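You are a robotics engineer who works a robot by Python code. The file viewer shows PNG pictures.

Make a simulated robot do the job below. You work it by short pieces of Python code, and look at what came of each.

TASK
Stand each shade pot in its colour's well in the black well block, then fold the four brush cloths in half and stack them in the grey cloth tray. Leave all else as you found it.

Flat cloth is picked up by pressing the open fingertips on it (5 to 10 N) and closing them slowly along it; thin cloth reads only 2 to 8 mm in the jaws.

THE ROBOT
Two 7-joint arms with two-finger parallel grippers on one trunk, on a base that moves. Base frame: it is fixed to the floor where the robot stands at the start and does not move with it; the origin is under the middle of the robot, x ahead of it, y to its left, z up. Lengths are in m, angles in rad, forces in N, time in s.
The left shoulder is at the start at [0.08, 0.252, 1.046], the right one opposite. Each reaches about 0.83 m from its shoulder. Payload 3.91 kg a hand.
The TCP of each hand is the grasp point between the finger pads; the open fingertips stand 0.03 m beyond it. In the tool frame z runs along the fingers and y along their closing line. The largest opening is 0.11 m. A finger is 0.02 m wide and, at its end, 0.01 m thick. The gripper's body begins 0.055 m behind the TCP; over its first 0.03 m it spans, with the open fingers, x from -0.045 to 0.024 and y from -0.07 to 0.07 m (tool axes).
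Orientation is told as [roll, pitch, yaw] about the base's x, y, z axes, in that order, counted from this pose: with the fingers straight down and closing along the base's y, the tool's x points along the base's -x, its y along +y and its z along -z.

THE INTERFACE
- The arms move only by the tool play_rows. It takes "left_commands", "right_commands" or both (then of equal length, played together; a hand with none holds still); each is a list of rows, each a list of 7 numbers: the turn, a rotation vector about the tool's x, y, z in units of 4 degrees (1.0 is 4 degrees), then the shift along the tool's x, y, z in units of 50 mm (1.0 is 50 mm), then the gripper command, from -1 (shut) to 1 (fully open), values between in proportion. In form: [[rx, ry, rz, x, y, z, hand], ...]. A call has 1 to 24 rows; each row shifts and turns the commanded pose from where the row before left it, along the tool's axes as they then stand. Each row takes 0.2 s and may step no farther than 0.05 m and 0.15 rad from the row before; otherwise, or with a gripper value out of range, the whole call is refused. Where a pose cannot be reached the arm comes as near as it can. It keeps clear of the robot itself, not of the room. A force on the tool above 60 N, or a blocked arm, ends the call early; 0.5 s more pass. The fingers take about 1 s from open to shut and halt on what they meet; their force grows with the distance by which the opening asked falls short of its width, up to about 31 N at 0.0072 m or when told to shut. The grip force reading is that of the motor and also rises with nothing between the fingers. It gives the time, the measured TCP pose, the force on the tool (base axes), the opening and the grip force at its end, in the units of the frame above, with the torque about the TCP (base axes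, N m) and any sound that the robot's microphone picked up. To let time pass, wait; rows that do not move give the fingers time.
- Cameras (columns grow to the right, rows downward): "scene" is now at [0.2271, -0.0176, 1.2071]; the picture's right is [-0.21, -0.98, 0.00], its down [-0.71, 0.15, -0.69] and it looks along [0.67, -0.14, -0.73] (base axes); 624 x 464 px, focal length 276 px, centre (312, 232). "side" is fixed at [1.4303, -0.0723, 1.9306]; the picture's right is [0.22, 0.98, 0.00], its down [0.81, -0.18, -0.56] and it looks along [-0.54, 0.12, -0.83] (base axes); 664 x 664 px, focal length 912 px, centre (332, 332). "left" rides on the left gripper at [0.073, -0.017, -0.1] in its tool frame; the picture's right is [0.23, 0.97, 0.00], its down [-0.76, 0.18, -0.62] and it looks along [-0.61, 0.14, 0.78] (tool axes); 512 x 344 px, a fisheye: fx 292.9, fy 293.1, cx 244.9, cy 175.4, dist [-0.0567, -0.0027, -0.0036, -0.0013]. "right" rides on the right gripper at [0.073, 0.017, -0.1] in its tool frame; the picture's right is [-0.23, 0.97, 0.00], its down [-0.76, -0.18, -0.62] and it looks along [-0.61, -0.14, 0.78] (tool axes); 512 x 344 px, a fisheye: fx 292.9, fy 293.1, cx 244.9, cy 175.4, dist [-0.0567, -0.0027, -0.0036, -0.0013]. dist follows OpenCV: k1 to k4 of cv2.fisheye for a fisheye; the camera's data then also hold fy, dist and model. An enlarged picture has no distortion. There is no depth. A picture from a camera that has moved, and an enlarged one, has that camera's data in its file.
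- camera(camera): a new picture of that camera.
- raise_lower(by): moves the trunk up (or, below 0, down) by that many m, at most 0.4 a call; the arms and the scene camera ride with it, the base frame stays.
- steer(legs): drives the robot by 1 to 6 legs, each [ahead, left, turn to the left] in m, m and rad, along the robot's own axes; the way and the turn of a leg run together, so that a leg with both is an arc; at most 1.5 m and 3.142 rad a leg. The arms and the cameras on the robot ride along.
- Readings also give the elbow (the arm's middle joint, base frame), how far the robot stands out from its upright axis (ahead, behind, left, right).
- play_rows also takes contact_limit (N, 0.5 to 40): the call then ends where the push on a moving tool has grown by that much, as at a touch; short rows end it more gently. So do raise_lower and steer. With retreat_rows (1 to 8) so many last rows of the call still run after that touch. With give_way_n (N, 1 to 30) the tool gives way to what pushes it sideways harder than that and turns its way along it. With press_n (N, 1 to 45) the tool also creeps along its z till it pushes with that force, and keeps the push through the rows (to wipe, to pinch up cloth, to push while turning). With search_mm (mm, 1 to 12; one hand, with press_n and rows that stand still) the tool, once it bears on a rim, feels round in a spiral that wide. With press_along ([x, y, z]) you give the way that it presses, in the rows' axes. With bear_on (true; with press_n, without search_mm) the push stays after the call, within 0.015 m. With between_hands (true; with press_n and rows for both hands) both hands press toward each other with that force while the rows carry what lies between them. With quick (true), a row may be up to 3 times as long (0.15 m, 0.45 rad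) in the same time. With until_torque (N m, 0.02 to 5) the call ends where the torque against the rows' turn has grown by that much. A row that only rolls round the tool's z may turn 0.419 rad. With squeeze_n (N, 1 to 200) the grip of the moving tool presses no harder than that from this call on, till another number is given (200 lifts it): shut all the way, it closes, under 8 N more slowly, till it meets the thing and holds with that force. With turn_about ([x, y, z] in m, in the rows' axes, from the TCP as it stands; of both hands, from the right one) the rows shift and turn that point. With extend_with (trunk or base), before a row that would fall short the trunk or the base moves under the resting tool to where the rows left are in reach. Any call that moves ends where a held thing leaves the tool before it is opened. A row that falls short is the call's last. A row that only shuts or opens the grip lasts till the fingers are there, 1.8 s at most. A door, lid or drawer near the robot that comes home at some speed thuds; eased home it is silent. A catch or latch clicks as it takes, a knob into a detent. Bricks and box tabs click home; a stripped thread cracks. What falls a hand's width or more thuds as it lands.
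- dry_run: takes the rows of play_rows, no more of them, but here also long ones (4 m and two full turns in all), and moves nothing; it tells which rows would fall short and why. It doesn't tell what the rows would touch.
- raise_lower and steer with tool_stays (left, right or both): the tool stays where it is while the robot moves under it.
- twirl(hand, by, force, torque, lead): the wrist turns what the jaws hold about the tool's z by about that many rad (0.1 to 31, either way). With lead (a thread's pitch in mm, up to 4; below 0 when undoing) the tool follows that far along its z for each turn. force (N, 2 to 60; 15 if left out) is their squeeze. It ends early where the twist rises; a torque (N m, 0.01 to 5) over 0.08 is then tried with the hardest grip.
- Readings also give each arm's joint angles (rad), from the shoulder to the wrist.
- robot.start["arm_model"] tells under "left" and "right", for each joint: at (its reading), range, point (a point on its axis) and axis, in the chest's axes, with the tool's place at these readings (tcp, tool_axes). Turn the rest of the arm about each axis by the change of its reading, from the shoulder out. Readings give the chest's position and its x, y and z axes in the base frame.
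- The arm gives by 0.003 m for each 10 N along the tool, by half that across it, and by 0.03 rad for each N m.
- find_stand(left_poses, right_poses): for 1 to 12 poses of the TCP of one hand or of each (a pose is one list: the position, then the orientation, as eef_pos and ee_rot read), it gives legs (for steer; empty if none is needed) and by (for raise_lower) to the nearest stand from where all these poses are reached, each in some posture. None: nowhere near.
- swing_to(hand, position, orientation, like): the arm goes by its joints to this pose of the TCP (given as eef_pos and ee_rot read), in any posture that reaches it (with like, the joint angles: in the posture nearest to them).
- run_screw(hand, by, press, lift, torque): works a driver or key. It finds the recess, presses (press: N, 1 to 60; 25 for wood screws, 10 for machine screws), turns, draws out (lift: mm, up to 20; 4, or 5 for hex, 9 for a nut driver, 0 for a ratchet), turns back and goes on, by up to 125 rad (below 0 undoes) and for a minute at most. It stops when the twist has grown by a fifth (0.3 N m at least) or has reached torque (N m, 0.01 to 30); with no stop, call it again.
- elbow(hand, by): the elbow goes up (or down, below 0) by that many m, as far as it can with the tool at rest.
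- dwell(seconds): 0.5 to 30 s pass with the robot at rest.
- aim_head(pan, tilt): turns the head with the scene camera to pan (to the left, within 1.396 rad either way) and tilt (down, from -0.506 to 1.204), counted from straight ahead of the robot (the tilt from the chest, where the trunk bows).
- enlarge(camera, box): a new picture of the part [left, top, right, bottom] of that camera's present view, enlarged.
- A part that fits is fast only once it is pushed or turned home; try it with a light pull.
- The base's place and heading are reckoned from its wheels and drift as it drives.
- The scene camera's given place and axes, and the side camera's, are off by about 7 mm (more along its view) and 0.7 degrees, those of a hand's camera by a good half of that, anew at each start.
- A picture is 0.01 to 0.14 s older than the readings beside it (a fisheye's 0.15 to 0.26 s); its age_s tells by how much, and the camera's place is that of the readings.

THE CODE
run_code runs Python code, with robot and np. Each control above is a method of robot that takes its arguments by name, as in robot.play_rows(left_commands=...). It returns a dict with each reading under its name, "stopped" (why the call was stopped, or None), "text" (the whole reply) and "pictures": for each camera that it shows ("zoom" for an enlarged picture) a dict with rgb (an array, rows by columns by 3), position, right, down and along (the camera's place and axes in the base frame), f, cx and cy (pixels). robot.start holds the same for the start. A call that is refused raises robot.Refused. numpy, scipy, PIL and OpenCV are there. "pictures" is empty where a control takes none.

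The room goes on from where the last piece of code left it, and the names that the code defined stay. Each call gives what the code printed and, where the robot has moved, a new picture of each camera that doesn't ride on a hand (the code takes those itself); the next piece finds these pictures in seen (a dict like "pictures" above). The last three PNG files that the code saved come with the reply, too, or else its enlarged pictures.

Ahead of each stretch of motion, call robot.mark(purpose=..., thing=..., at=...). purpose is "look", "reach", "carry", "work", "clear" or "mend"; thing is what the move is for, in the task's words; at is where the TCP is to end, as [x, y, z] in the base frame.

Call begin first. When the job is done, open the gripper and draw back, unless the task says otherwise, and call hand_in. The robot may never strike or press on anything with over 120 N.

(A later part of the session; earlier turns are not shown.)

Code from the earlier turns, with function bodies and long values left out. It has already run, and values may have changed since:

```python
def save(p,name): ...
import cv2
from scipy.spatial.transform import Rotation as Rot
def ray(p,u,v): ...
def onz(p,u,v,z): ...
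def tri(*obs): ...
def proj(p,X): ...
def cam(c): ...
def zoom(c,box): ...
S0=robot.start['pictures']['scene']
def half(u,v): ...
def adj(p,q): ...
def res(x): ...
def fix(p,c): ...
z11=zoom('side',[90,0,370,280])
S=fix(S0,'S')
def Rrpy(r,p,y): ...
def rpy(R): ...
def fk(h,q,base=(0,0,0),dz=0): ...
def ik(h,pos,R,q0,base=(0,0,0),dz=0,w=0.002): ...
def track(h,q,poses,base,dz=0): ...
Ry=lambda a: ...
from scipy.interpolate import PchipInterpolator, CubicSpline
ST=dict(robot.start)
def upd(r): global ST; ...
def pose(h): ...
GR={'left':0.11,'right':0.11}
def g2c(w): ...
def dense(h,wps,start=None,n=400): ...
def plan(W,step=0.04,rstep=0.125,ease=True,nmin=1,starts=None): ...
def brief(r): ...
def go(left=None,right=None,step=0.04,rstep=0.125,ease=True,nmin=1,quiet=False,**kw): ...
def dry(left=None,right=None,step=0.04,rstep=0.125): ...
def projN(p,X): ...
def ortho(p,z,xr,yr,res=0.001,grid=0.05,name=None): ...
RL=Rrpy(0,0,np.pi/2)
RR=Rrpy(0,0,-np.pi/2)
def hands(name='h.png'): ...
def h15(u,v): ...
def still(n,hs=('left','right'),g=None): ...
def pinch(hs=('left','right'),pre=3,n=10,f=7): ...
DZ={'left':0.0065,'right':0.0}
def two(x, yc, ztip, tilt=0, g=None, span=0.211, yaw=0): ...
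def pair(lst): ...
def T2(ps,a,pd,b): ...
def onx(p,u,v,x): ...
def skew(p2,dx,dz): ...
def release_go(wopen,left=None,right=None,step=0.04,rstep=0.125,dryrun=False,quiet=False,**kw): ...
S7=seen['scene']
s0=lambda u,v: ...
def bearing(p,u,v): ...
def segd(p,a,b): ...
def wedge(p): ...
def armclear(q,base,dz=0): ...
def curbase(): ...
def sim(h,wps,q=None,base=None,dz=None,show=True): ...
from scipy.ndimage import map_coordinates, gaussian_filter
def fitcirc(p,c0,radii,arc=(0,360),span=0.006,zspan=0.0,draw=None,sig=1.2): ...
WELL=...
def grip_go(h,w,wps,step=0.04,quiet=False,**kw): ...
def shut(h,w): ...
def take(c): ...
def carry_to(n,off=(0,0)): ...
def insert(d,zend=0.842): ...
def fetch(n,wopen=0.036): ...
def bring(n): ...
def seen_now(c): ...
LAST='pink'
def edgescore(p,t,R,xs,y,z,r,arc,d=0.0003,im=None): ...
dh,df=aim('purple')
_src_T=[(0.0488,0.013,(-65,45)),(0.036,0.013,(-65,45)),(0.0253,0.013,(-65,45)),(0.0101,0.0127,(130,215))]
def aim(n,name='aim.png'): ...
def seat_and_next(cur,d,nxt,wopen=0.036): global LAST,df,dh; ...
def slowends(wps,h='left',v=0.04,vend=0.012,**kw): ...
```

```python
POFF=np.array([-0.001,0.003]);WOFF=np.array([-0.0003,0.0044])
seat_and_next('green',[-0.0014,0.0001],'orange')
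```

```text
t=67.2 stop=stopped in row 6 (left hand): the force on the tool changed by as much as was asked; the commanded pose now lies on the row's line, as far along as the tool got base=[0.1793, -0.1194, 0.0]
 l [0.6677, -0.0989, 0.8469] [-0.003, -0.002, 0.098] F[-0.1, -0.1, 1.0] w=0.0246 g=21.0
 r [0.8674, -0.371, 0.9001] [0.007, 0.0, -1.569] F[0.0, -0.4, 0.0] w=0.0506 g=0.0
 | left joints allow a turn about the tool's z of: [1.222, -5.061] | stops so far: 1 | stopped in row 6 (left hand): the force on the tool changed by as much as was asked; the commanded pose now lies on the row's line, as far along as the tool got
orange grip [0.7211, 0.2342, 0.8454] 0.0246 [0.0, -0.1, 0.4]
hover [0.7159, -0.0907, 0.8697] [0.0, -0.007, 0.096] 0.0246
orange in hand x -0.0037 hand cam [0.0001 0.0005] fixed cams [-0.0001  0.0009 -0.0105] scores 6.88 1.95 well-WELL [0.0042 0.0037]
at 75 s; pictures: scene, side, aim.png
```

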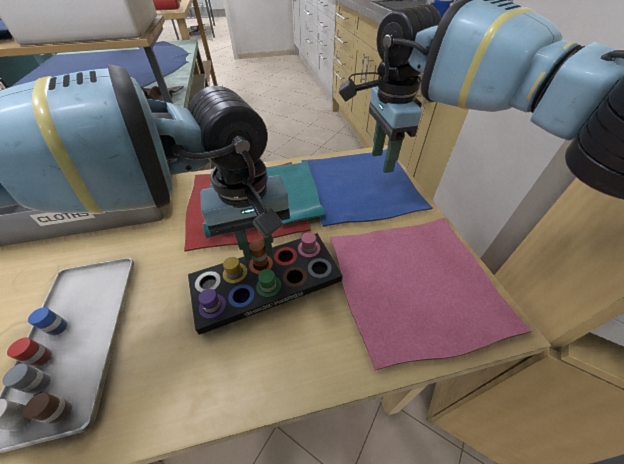

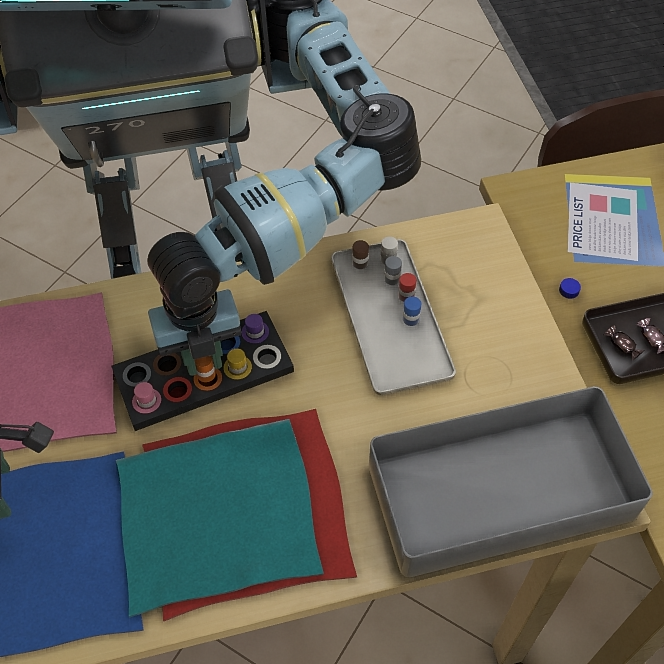

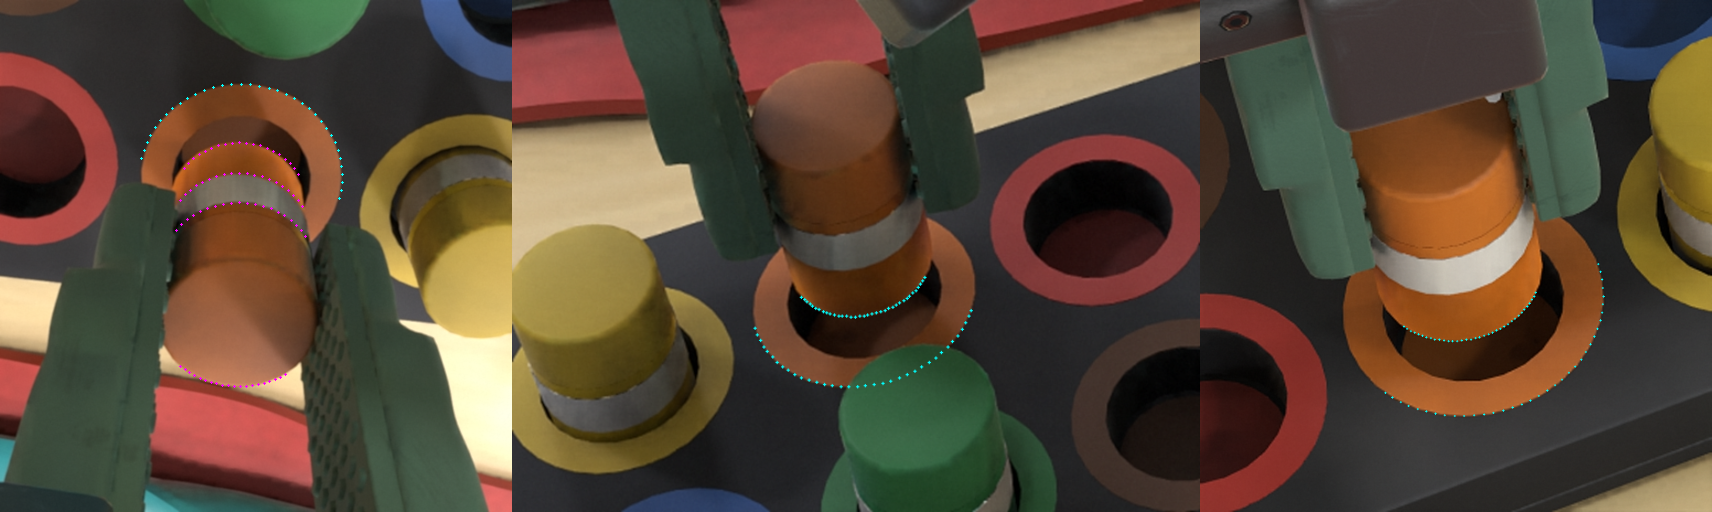

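```python
seat_and_next('orange',[0.0,0.0007],'blue',0.035)
```

```text
t=76.5 stop=stopped in row 6 (left hand): the force on the tool changed by as much as was asked; the commanded pose now lies on the row's line, as far along as the tool got base=[0.1793, -0.1194, 0.0]
 l [0.7166, -0.09, 0.8479] [0.0, -0.007, 0.096] F[-0.3, 0.0, 0.7] w=0.0246 g=21.4
 r [0.8674, -0.371, 0.9002] [0.007, 0.0, -1.569] F[-0.2, -0.2, -0.2] w=0.0506 g=0.0
 | left joints allow a turn about the tool's z of: [1.047, -4.887] | stops so far: 1 | stopped in row 6 (left hand): the force on the tool changed by as much as was asked; the commanded pose now lies on the row's line, as far along as the tool got
blue grip [0.6694, 0.2254, 0.8449] 0.0246 [-0.5, 0.4, 0.3]
hover [0.6599, -0.055, 0.8688] [0.003, 0.002, 0.099] 0.0246
blue in hand x -0.0028 hand cam [ 0.0003 -0.0002] fixed cams [ 0.0004  0.0003 -0.0101] scores 8.28 1.65 well-WELL [0.0031 0.0026]
at 84 s; pictures: scene, side, aim.png
```

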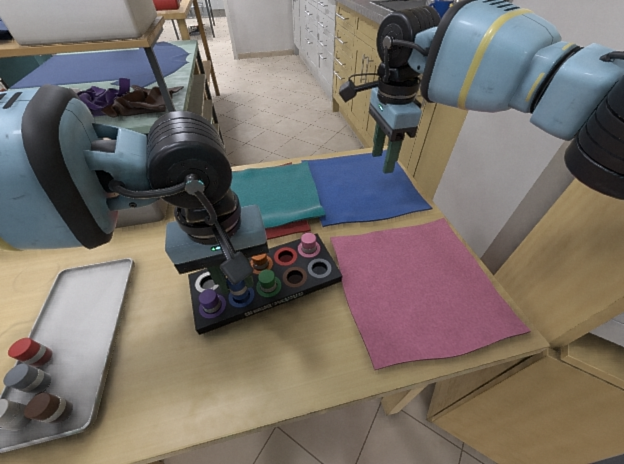

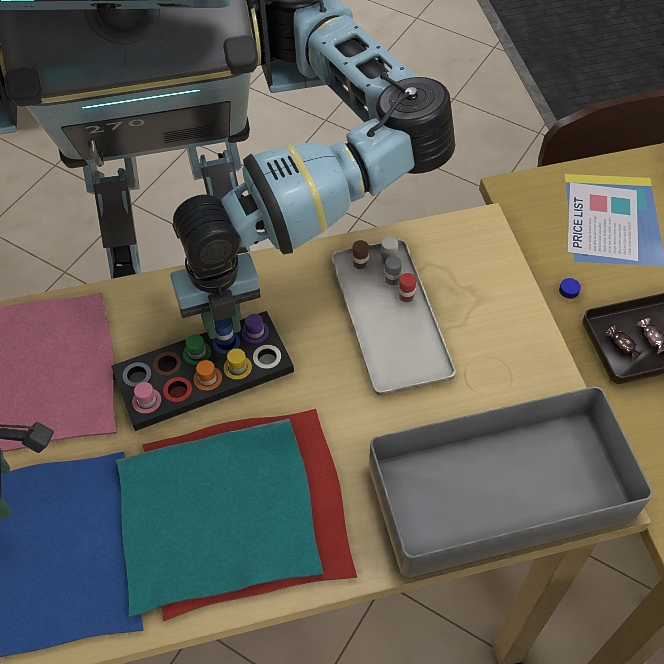

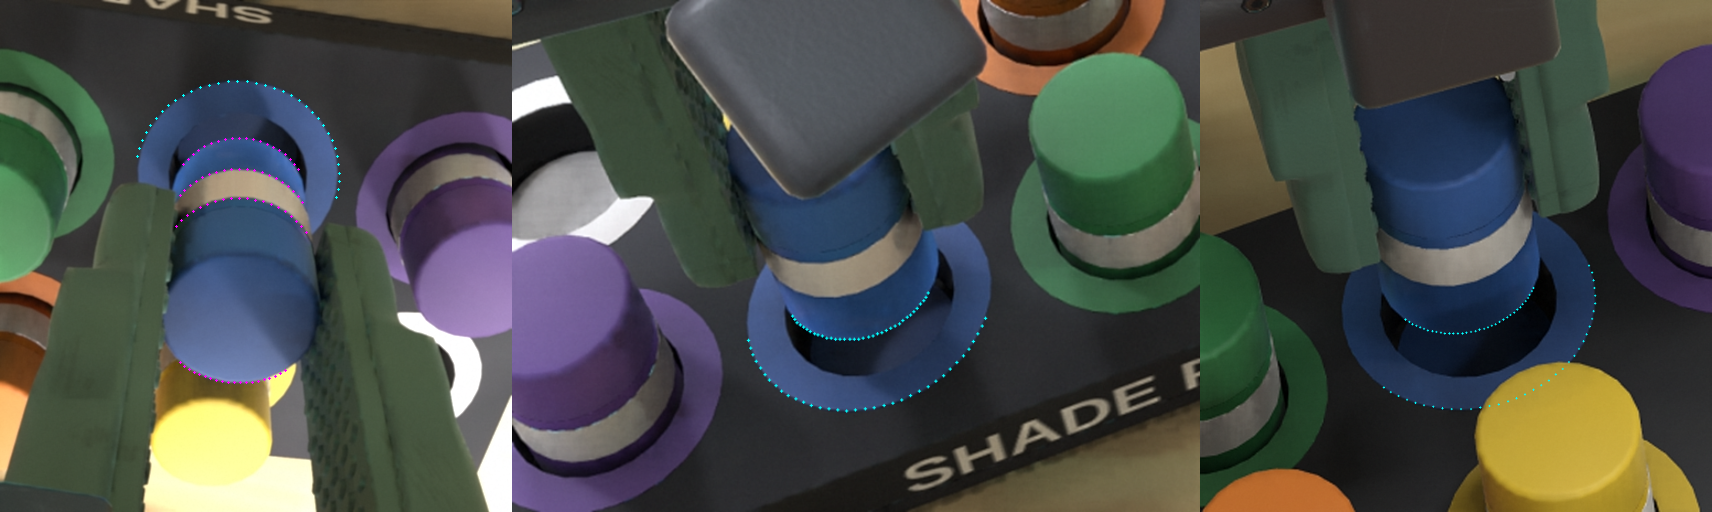

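```python
seat_and_next('blue',[0.0003,0.0001],'red',0.035)
```

```text
t=85.5 stop=stopped in row 6 (left hand): the force on the tool changed by as much as was asked; the commanded pose now lies on the row's line, as far along as the tool got base=[0.1793, -0.1194, 0.0]
 l [0.6599, -0.0548, 0.8471] [0.003, 0.0, 0.099] F[0.3, 0.1, 0.6] w=0.0246 g=24.1
 r [0.8674, -0.371, 0.9001] [0.007, 0.0, -1.569] F[-0.1, 0.1, 0.2] w=0.0506 g=0.0
 | left joints allow a turn about the tool's z of: [1.222, -4.712] | stops so far: 1 | stopped in row 6 (left hand): the force on the tool changed by as much as was asked; the commanded pose now lies on the row's line, as far along as the tool got
red grip [0.6271, 0.2297, 0.8456] 0.0246 [-0.5, 0.1, 0.4]
hover [0.7253, -0.1354, 0.8693] [0.002, -0.002, 0.1] 0.0246
red in hand x 0.0004 hand cam [0.003  0.0003] fixed cams [ 0.0038  0.0006 -0.0085] scores 6.81 1.49 well-WELL [0.0033 0.0036]
at 93 s; pictures: scene, side, aim.png
```

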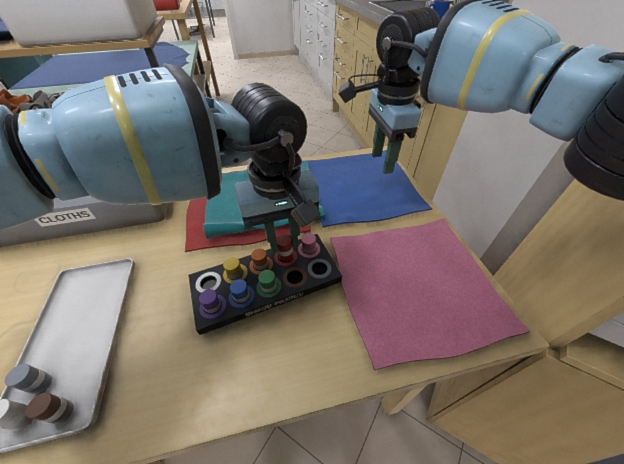

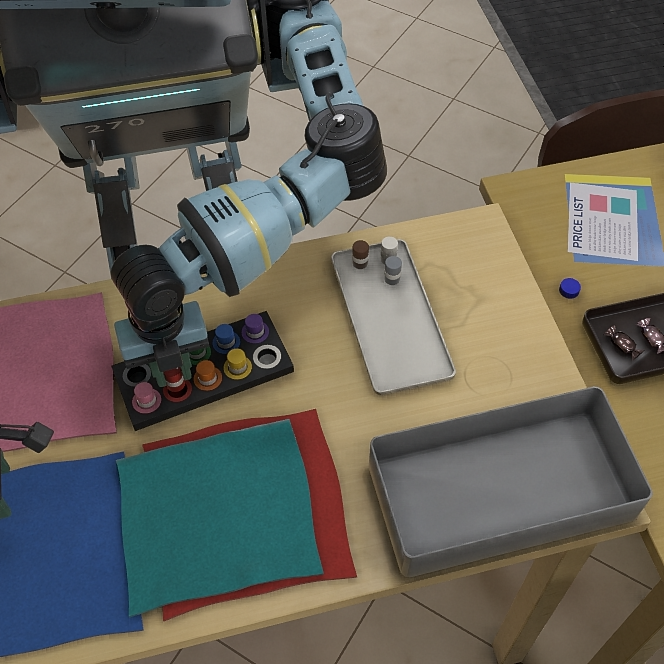

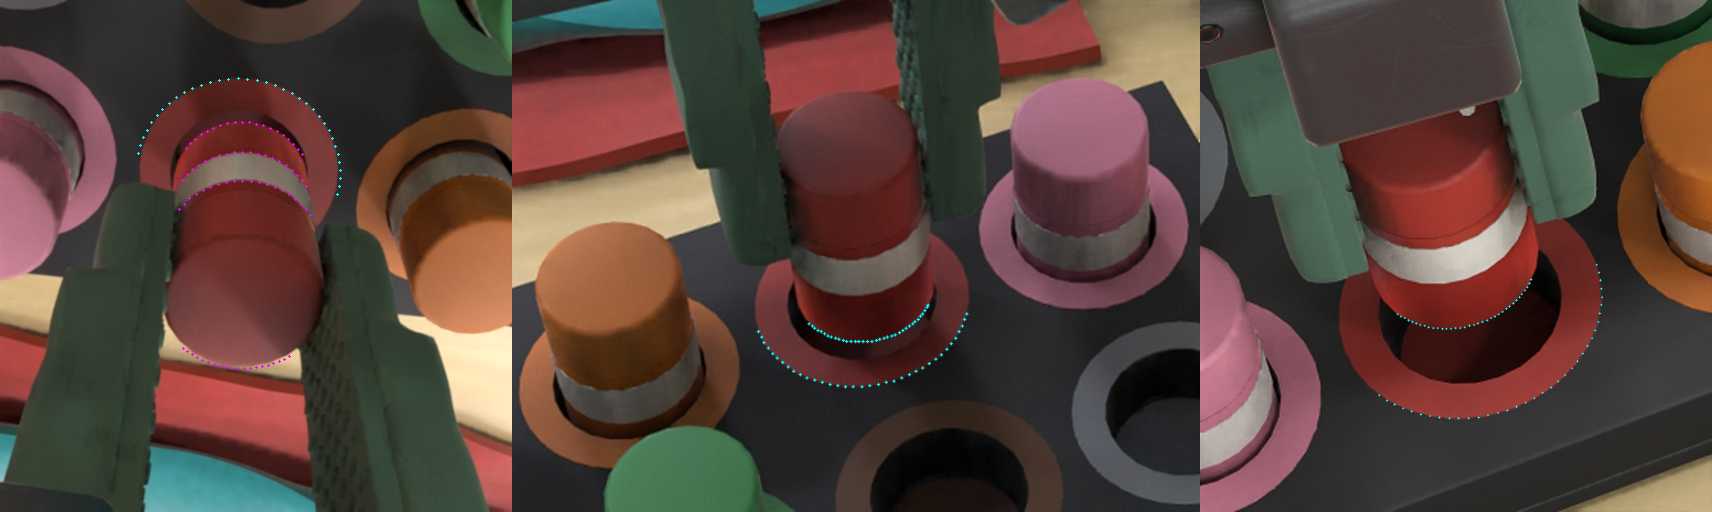

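```python
POFF=np.array([-0.0035,0.003])
seat_and_next('red',[0.0035,0.0005],'grey',0.035)
```

```text
t=94.9 stop=stopped in row 6 (left hand): the force on the tool changed by as much as was asked; the commanded pose now lies on the row's line, as far along as the tool got base=[0.1793, -0.1194, 0.0]
 l [0.7291, -0.1349, 0.8493] [0.002, -0.004, 0.1] F[-0.1, 0.0, 1.1] w=0.0246 g=24.3
 r [0.8673, -0.371, 0.9001] [0.007, 0.0, -1.569] F[0.0, 0.1, 0.0] w=0.0506 g=0.0
 | left joints allow a turn about the tool's z of: [1.047, -5.061] | stops so far: 1 | stopped in row 6 (left hand): the force on the tool changed by as much as was asked; the commanded pose now lies on the row's line, as far along as the tool got
grey grip [0.5871, 0.2173, 0.8449] 0.0246 [-0.3, 0.3, 0.5]
hover [0.6881, -0.19, 0.8678] [0.004, 0.0, 0.101] 0.0246
grey in hand x -0.0028 hand cam [0.0003 0.    ] fixed cams [ 0.0003  0.0006 -0.0077] scores 6.70 1.74 well-WELL [0.005  0.0032]
at 103 s; pictures: scene, side, aim.png
```

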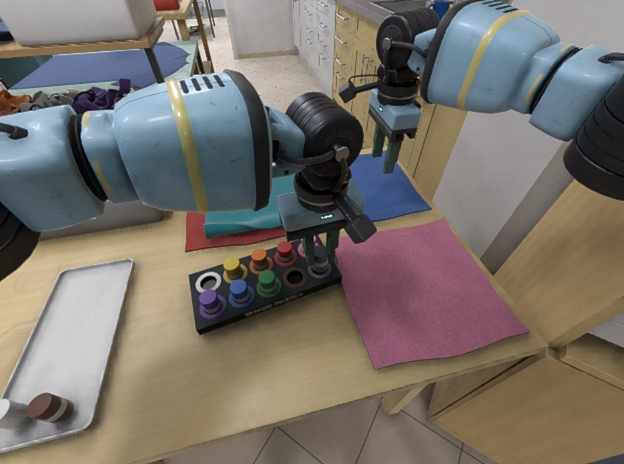

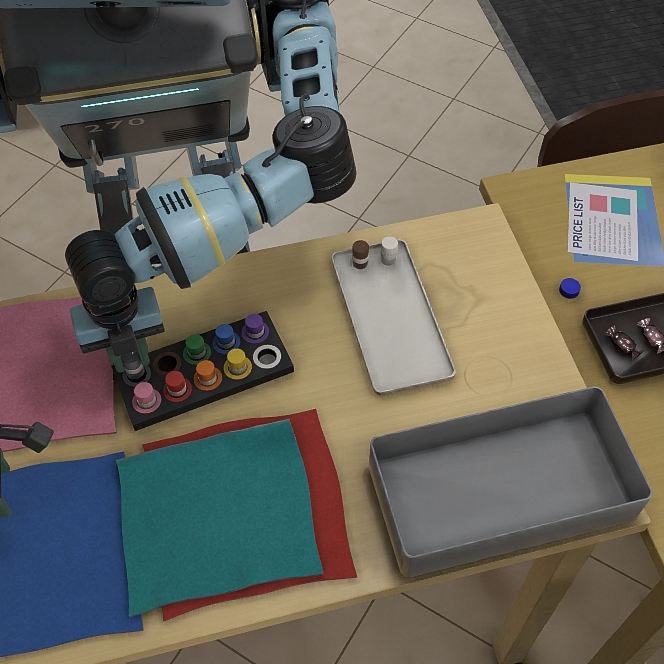

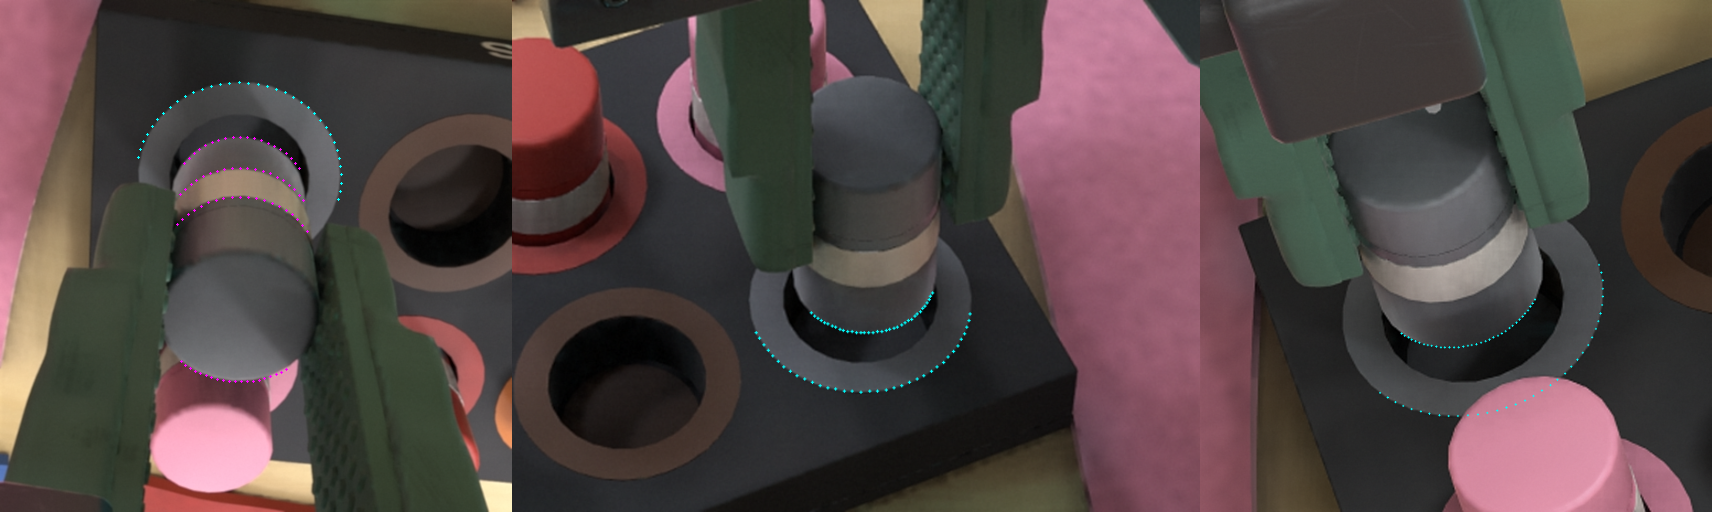

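```python
POFF=np.array([-0.004,0.003])
seat_and_next('grey',[0.0003,0.0004],'white',0.035)
```

```text
t=105.0 stop=stopped in row 6 (left hand): the force on the tool changed by as much as was asked; the commanded pose now lies on the row's line, as far along as the tool got base=[0.1793, -0.1194, 0.0]
 l [0.689, -0.1885, 0.8484] [0.004, 0.0, 0.101] F[-0.5, 0.5, 0.9] w=0.0246 g=21.8
 r [0.8674, -0.371, 0.9002] [0.007, 0.0, -1.569] F[-0.1, -0.2, -0.1] w=0.0506 g=0.0
 | left joints allow a turn about the tool's z of: [1.222, -4.712] | stops so far: 1 | stopped in row 6 (left hand): the force on the tool changed by as much as was asked; the commanded pose now lies on the row's line, as far along as the tool got
white grip [0.5459, 0.2211, 0.8447] 0.0246 [-0.2, -0.1, 0.6]
hover [0.7, -0.0002, 0.8685] [0.003, 0.003, 0.107] 0.0246
white in hand x -0.0039 hand cam [-0.0029 -0.0007] fixed cams [-0.0033 -0.     -0.0087] scores 4.74 2.25 well-WELL [0.0026 0.0029]
at 113 s; pictures: scene, side, aim.png
```

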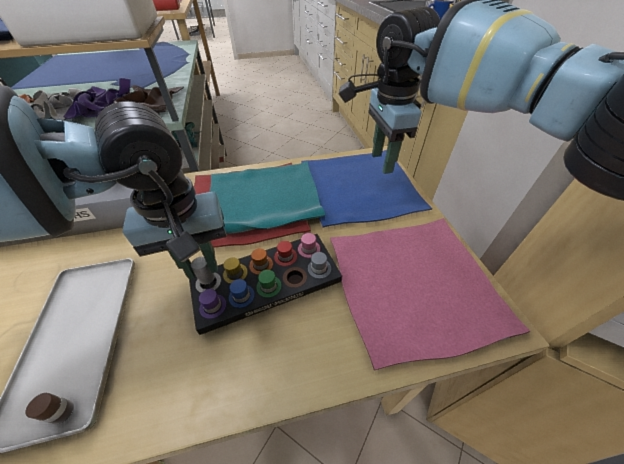

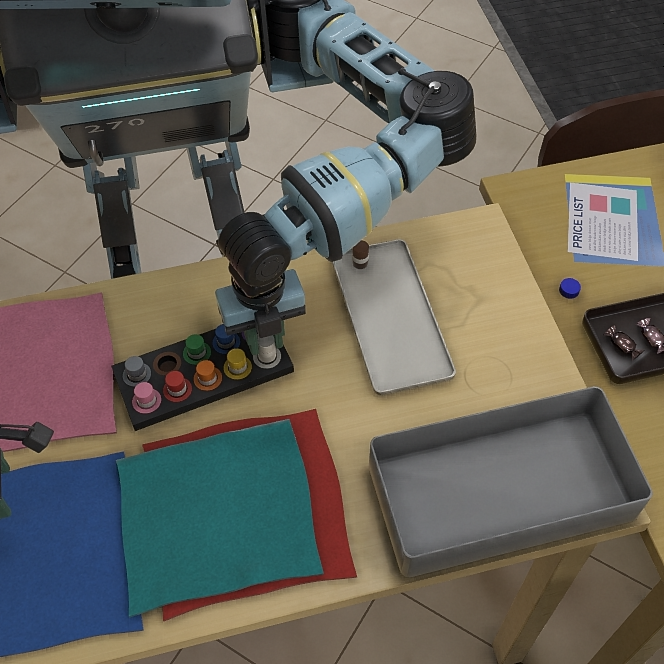

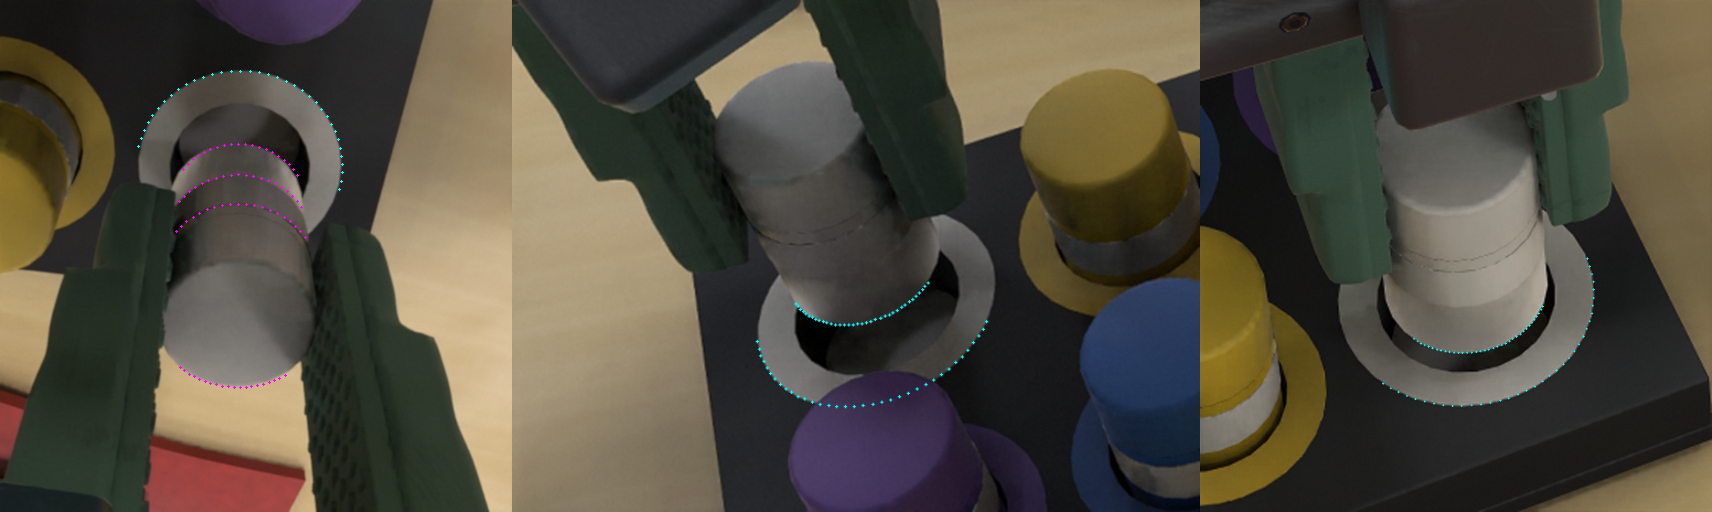

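```python
POFF=np.array([-0.003,0.003])
seat_and_next('white',[-0.0031,-0.0002],'brown',0.035)
```

```text
t=114.4 stop=stopped in row 6 (left hand): the force on the tool changed by as much as was asked; the commanded pose now lies on the row's line, as far along as the tool got base=[0.1793, -0.1194, 0.0]
 l [0.6967, -0.0, 0.8485] [0.003, 0.003, 0.107] F[-0.3, 0.1, 1.1] w=0.0246 g=24.6
 r [0.8673, -0.371, 0.9002] [0.007, 0.0, -1.569] F[-0.2, 0.0, 0.0] w=0.0506 g=0.1
 | left joints allow a turn about the tool's z of: [1.047, -4.887] | stops so far: 1 | stopped in row 6 (left hand): the force on the tool changed by as much as was asked; the commanded pose now lies on the row's line, as far along as the tool got
brown grip [0.5461, 0.1761, 0.8455] 0.0246 [-0.2, 0.2, 0.4]
hover [0.6777, -0.1451, 0.8674] [0.002, -0.002, 0.098] 0.0246
brown in hand x -0.0011 hand cam [0.0025 0.0003] fixed cams [ 0.0026  0.0009 -0.0069] scores 7.45 1.04 well-WELL [0.004 0.003]
at 122 s; pictures: scene, side, aim.png
```

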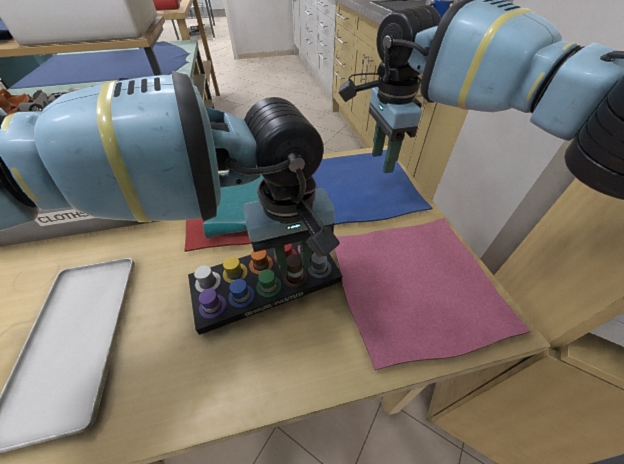

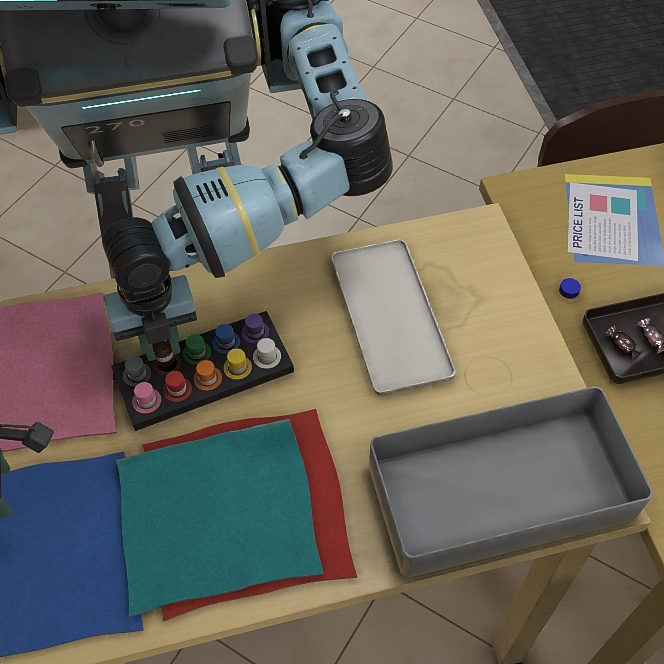

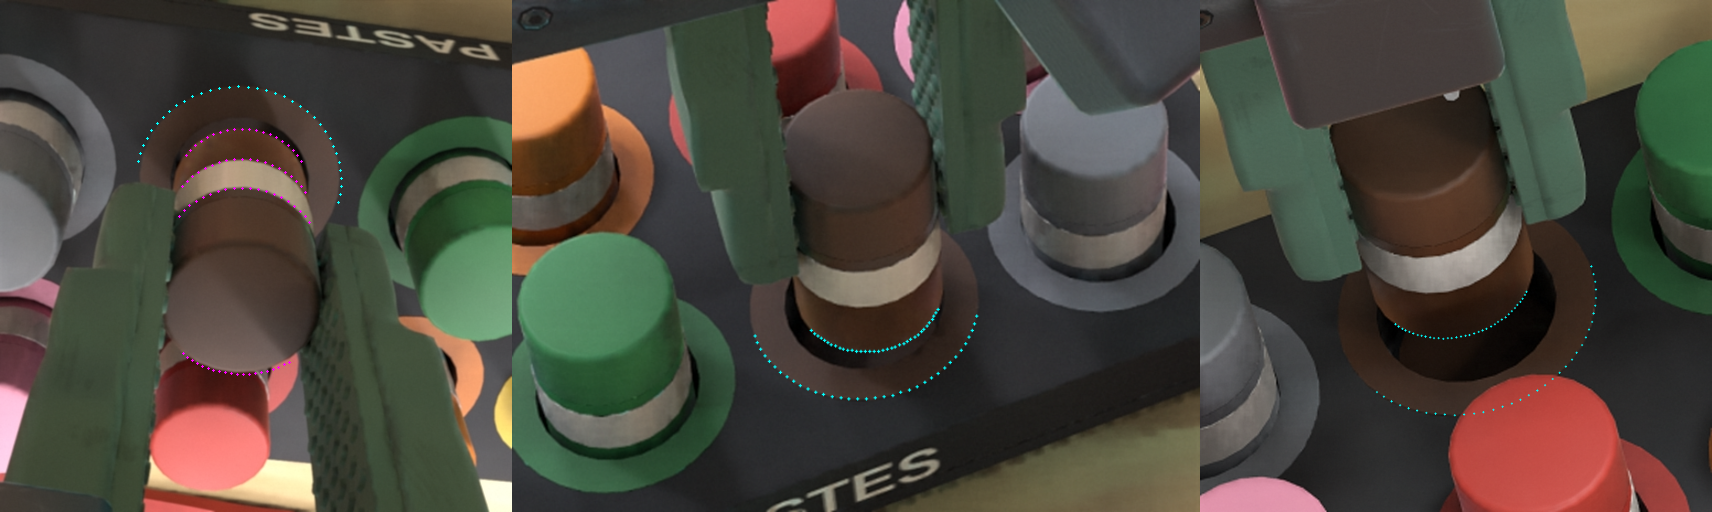

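```python
seat_and_next('brown',[0.0026,0.0007],None)
zp=zoom('scene',[300,130,560,385]);save(zp,'zp.png')
ortho(fix(zp,'S'),0.792,(0.47,1.1),(-0.53,-0.15),res=0.0007,name='o.png');
```

```text
t=123.3 stop=stopped in row 6 (left hand): the force on the tool changed by as much as was asked; the commanded pose now lies on the row's line, as far along as the tool got base=[0.1793, -0.1194, 0.0]
 l [0.6807, -0.1436, 0.8491] [0.002, -0.004, 0.098] F[0.0, 0.3, 0.8] w=0.0246 g=24.1
 r [0.8674, -0.371, 0.9002] [0.007, 0.0, -1.569] F[-0.1, -0.1, 0.2] w=0.0506 g=0.0
 | left joints allow a turn about the tool's z of: [1.222, -5.061] | stops so far: 1 | stopped in row 6 (left hand): the force on the tool changed by as much as was asked; the commanded pose now lies on the row's line, as far along as the tool got
at 123 s; pictures: scene, side, zp.png, o.png
```

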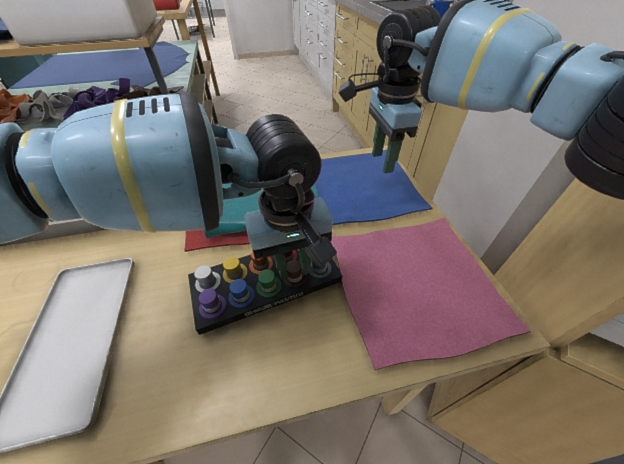

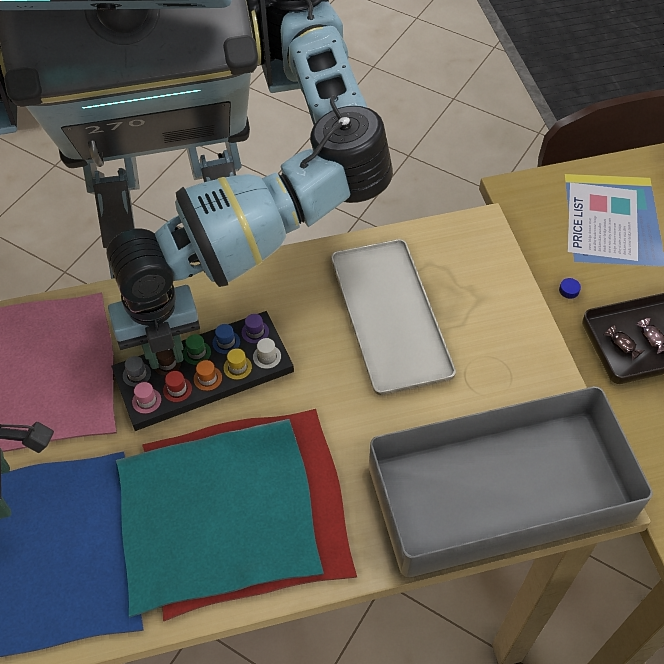

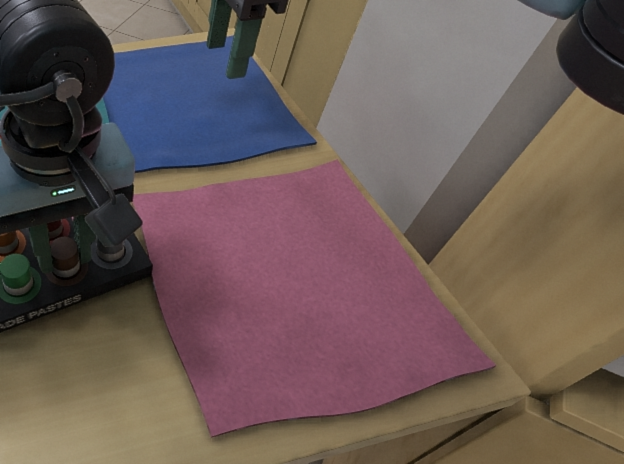

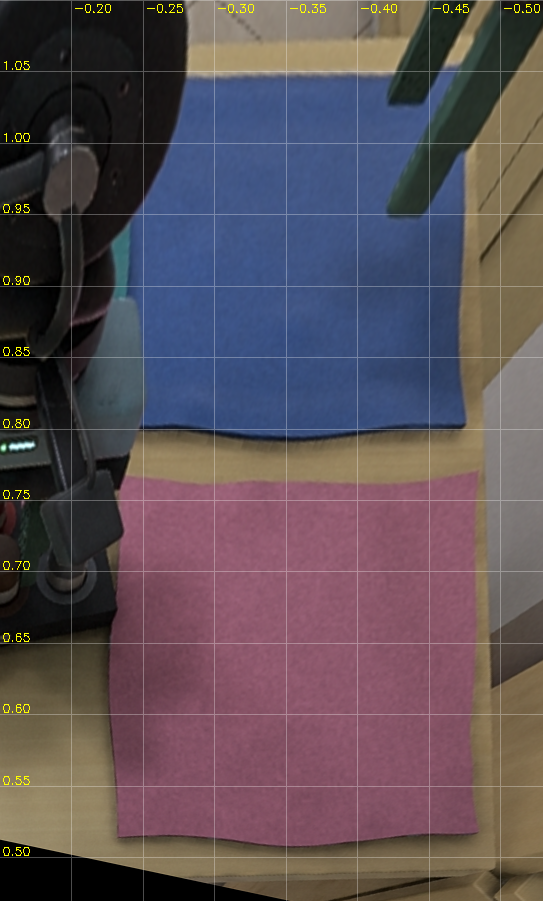

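```python
zch=zoom('side',[30,40,270,280]);save(zch,'zch.png')
print('table feet',onz(S,400,356,0),onz(S,196,408,0),onz(S,163,448,0))
Sn=fix(seen['scene'],'S')
zr=zoom('scene',[60,0,260,190]);save(zr,'zr.png')
save(cv2.resize(S0['rgb'][0:150,60:260],None,fx=4,fy=4,interpolation=cv2.INTER_CUBIC),'s0.png')
```

```text
table feet [ 0.5571 -0.4493 -0.    ] [0.5389 0.378  0.    ] [ 0.4392  0.4811 -0.    ]
at 123 s; pictures: zch.png, zr.png, s0.png
```

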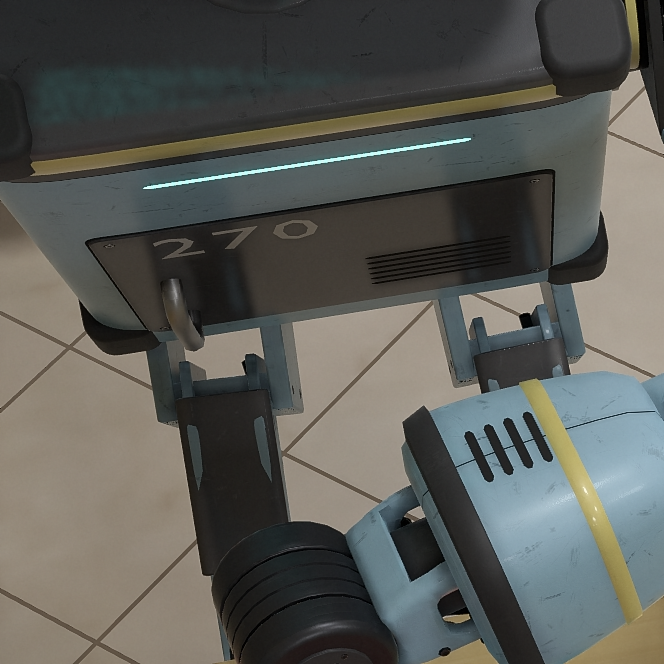

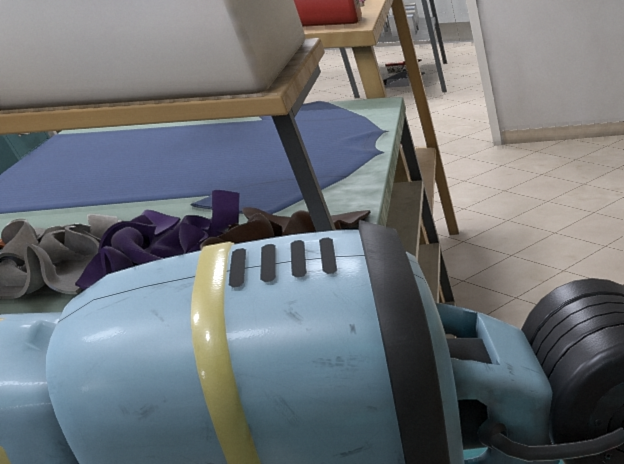

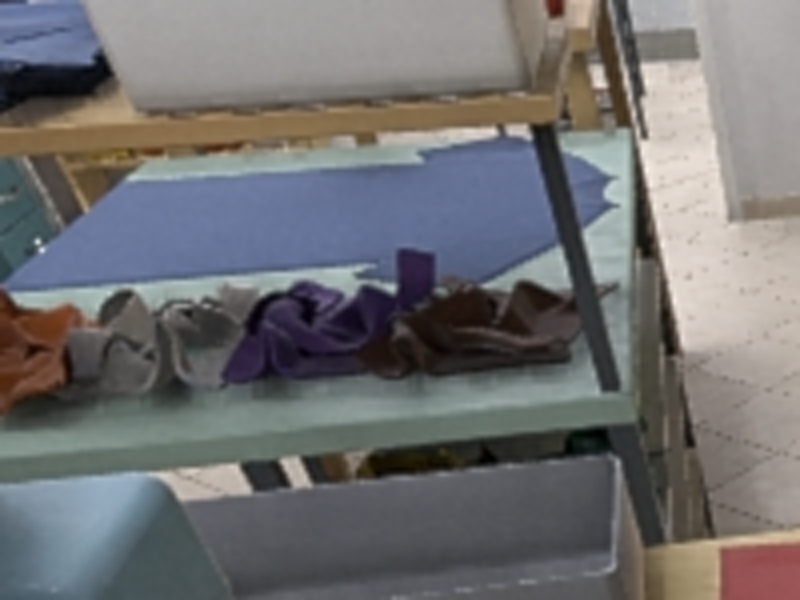

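```python
print('rack',tri((S,199,25),(fix(zr,'S'),283,98)),tri((S,218.7,98.7),(fix(S7,'S'),192,122)))
zz_=fix(zch,'D');zz_['position']=zz_['position']-np.array([0.1804,-0.1138,0])
for a,b in[((150,205),(196,349)),((437,150),(550,270)),((100,101),(108,246)),((100,217),(115,355)),((139,41),(145,188)),((127,265),(177,398))]:
    print(tri((fix(z11,'D'),*a),(zz_,*b)))
def twoY(x,yl,yr,ztip,tilt=0,g=None,xr=None,out=2.0):
    res=[]
    for h,y,R,s,xx in(('left',yl,RL,1,x),('right',yr,RR,-1,x if xr is None else xr)):
        Rh=Ry(-np.radians(tilt))@Rot.from_euler('x',-s*np.radians(out)).as_matrix()@R
        res.append((np.array([xx,y,ztip+DZ[h]])-Rh@np.array([0,0,0.03]),Rh,g))
    return res
print(twoY(0.9,0.1,-0.1,0.8)[0])
QN={'left':np.array([2.33,0.45,-1.8,1.3,-1.4,1.45,-0.6]),'right':np.array([2.33,0.45,-1.75,1.3,-1.4,1.5,-0.7])}
def test(base,p2,dz=0,show=True):
    o=[]
    for h,(pos,R,g) in zip(('left','right'),p2):
        q,e,el=ik(h,pos,R,QN[h],base,dz);_,_,pts=fk(h,q,base,dz)
        o+=[e,np.linalg.norm(pts[5]-pts[1]),q[1]]
    o.append(armclear(q,base,dz))
    if show: print(np.round(base,2),'L err %.3f d %.3f q2 %.2f | R err %.3f d %.3f q2 %.2f | clear %.3f'%tuple(o))
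    return o
print('blue')
for b in[(0.33,-0.05,-0.35),(0.35,-0.05,-0.35),(0.33,-0.1,-0.26),(0.35,-0.1,-0.2),(0.33,-0.08,-0.3),(0.35,-0.02,-0.44)]: test(b,twoY(0.926,-0.255,-0.462,0.787))
print('pink')
for b in[(0.1,0,-0.44),(0.1,0.03,-0.44),(0.15,0.05,-0.52),(0.2,0.08,-0.6),(0.25,0.1,-0.7),(0.3,0.1,-0.8)]: test(b,twoY(0.642,-0.25,-0.457,0.787))
print('tray')
for b in[(0.33,0,0.35),(0.35,0,0.35),(0.33,0.1,0.2),(0.33,0.15,0.1)]:
    test(b,twoY(1.025,0.37,0.163,0.9,30));test(b,twoY(0.925,0.37,0.163,0.81,0))
```

```text
rack (array([1.3479, 0.1207, 1.0168]), [0.0003, 0.0003]) (array([1.5958, 0.1393, 0.6924]), [0.0088, 0.0088])
(array([ 0.0617, -0.0999,  0.7969]), [0.0017, 0.0017])
(array([0.0453, 0.1284, 0.7976]), [0.0012, 0.0012])
(array([ 0.1538, -0.1179,  0.9691]), [0.0004, 0.0004])
(array([ 0.0754, -0.1427,  0.8097]), [0.0042, 0.0042])
(array([ 0.2102, -0.0831,  1.0525]), [0.0005, 0.0005])
(array([-0.045 , -0.1332,  0.6505]), [0.0003, 0.0003])
(array([0.9   , 0.101 , 0.8365]), array([[-0.    , -1.    ,  0.    ],
       [-0.9994,  0.    , -0.0349],
       [ 0.0349, -0.    , -0.9994]]), None)
blue
[ 0.33 -0.05 -0.35] L err 0.000 d 0.596 q2 0.04 | R err 0.000 d 0.629 q2 0.19 | clear 0.151
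[ 0.35 -0.05 -0.35] L err 0.000 d 0.582 q2 0.07 | R err 0.000 d 0.609 q2 0.30 | clear 0.128
[ 0.33 -0.1  -0.26] L err 0.000 d 0.587 q2 0.06 | R err 0.000 d 0.595 q2 0.37 | clear 0.094
[ 0.35 -0.1  -0.2 ] L err 0.000 d 0.587 q2 -0.02 | R err 0.000 d 0.560 q2 0.56 | clear 0.084
[ 0.33 -0.08 -0.3 ] L err 0.000 d 0.590 q2 0.06 | R err 0.000 d 0.609 q2 0.30 | clear 0.113
[ 0.35 -0.02 -0.44] L err 0.000 d 0.580 q2 0.13 | R err 0.000 d 0.640 q2 0.03 | clear 0.199
pink
[ 0.1   0.   -0.44] L err 0.000 d 0.569 q2 0.10 | R err 0.000 d 0.613 q2 0.27 | clear 0.111
[ 0.1   0.03 -0.44] L err 0.000 d 0.592 q2 -0.01 | R err 0.000 d 0.624 q2 0.26 | clear 0.124
[ 0.15  0.05 -0.52] L err 0.000 d 0.559 q2 0.08 | R err 0.000 d 0.607 q2 0.33 | clear 0.119
[ 0.2   0.08 -0.6 ] L err 0.000 d 0.540 q2 0.10 | R err 0.000 d 0.596 q2 0.36 | clear 0.123
[ 0.25  0.1  -0.7 ] L err 0.000 d 0.514 q2 0.15 | R err 0.000 d 0.590 q2 0.35 | clear 0.127
[ 0.3  0.1 -0.8] L err 0.000 d 0.474 q2 0.23 | R err 0.000 d 0.575 q2 0.34 | clear 0.125
tray
[0.33 0.   0.35] L err 0.000 d 0.610 q2 0.23 | R err 0.000 d 0.561 q2 0.20 | clear 0.363
[0.33 0.   0.35] L err 0.000 d 0.617 q2 0.19 | R err 0.000 d 0.567 q2 0.20 | clear 0.363
[0.35 0.   0.35] L err 0.000 d 0.590 q2 0.32 | R err 0.000 d 0.546 q2 0.22 | clear 0.363
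[0.35 0.   0.35] L err 0.000 d 0.598 q2 0.28 | R err 0.000 d 0.552 q2 0.22 | clear 0.363
[0.33 0.1  0.2 ] L err 0.000 d 0.560 q2 0.40 | R err 0.000 d 0.541 q2 0.26 | clear 0.442
[0.33 0.1  0.2 ] L err 0.000 d 0.568 q2 0.37 | R err 0.000 d 0.548 q2 0.25 | clear 0.442
[0.33 0.15 0.1 ] L err 0.000 d 0.535 q2 0.48 | R err 0.000 d 0.543 q2 0.24 | clear 0.474
[0.33 0.15 0.1 ] L err 0.000 d 0.542 q2 0.46 | R err 0.000 d 0.550 q2 0.23 | clear 0.476
at 123 s; pictures: none, as the robot has not moved
```

```python
def T2d(b):
    M=np.eye(4);M[:3,:3]=Rot.from_euler('z',b[2]).as_matrix();M[:2,3]=b[:2];return M
def before_drive(p2,target):
    M=T2d(curbase()[0])@np.linalg.inv(T2d(target))
    return [(M[:3,:3]@p+M[:3,3],M[:3,:3]@R,g) for p,R,g in p2]
def leg_to(target):
    b=curbase()[0];th=target[2]-b[2];d=Rot.from_euler('z',-b[2]).as_matrix()[:2,:2]@(np.array(target[:2])-b[:2]);return d,th
def drive_clear(target,q=None):
    b,dz=curbase();q=np.array(ST['right_joint angles']) if q is None else q
    return [round(armclear(q,np.array(b)+s*(np.array(target)-b),dz),3) for s in np.linspace(0,1,6)]
robot.mark(purpose='clear',thing='brown shade pot',at=[0.681,-0.144,0.899])
r=shut('left',0.035)
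r=upd(robot.raise_lower(by=0.05));brief(r);print(curbase(),r['chest axes'])
BB=(0.355,-0.045,-0.34)
test(BB,twoY(0.926,-0.255,-0.462,0.787),curbase()[1]);test(BB,twoY(0.926,-0.275,-0.482,0.81),curbase()[1]);test(BB,twoY(0.926,-0.275,-0.482,0.99,25),curbase()[1])
pre=before_drive(twoY(0.926,-0.255,-0.462,0.885,g=0.05),BB);print(pre[0][0],pre[1][0])
t,_=pose('left')
Wl=[(t+[0.03,0.01,0.015],Rrpy(0,0,0.6),0.04),pre[0]]
Wr=[((pose('right')[0]+pre[1][0])/2+[0,-0.025,0],RR),pre[1]]
q=sim('right',Wr);sim('left',Wl);print(drive_clear(BB,q))
dry(left=Wl,right=Wr)
```

```text
t=125.2 stop=None base=[0.1793, -0.1194, 0.0]
 l [0.6808, -0.1437, 0.8986] [0.004, -0.002, 0.098] F[-0.2, 0.2, 0.2] w=0.0345 g=0.1
 r [0.8675, -0.3711, 0.9494] [0.007, 0.0, -1.569] F[0.3, -0.5, 0.1] w=0.0506 g=0.1
 | stops so far: 1
((np.float64(0.17240007042488115), np.float64(-0.11440610010563733), np.float64(-0.0014999988750015187)), np.float64(0.04299999999999993)) [[0.8614, -0.0012, -0.508], [0.0015, 1.0, 0.0001], [0.508, -0.0008, 0.8614]]
[ 0.36 -0.04 -0.34] L err 0.000 d 0.589 q2 0.03 | R err 0.000 d 0.608 q2 0.33 | clear 0.131
[ 0.36 -0.04 -0.34] L err 0.000 d 0.600 q2 -0.04 | R err 0.000 d 0.610 q2 0.35 | clear 0.126
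[ 0.36 -0.04 -0.34] L err 0.000 d 0.549 q2 0.02 | R err 0.000 d 0.529 q2 0.68 | clear 0.021
[ 0.7804 -0.1219  0.9215] [ 0.8498 -0.3191  0.915 ]
right [ 0.859 -0.37   0.932] err 0.0000 [ 2.18  0.41 -1.5   0.85 -1.61  1.65 -1.14] elbow [ 0.568 -0.472  1.099] clear min 0.115 end 0.115
right [ 0.85  -0.319  0.915] err 0.0000 [ 2.14  0.36 -1.49  0.9  -1.59  1.62 -1.37] elbow [ 0.573 -0.457  1.088] clear min 0.117 end 0.130
left [ 0.711 -0.134  0.914] err 0.0000 [ 2.15  0.12 -1.52  1.37 -1.58  1.62 -1.29] elbow [0.586 0.148 1.09 ] 
left [ 0.78  -0.122  0.921] err 0.0000 [ 2.16  0.05 -1.51  1.05 -1.59  1.6  -0.24] elbow [0.586 0.125 1.094] 
[np.float64(0.13), np.float64(0.124), np.float64(0.121), np.float64(0.12), np.float64(0.121), np.float64(0.124)]
16 rows: every row is in reach
at 125 s; pictures: scene, side
```

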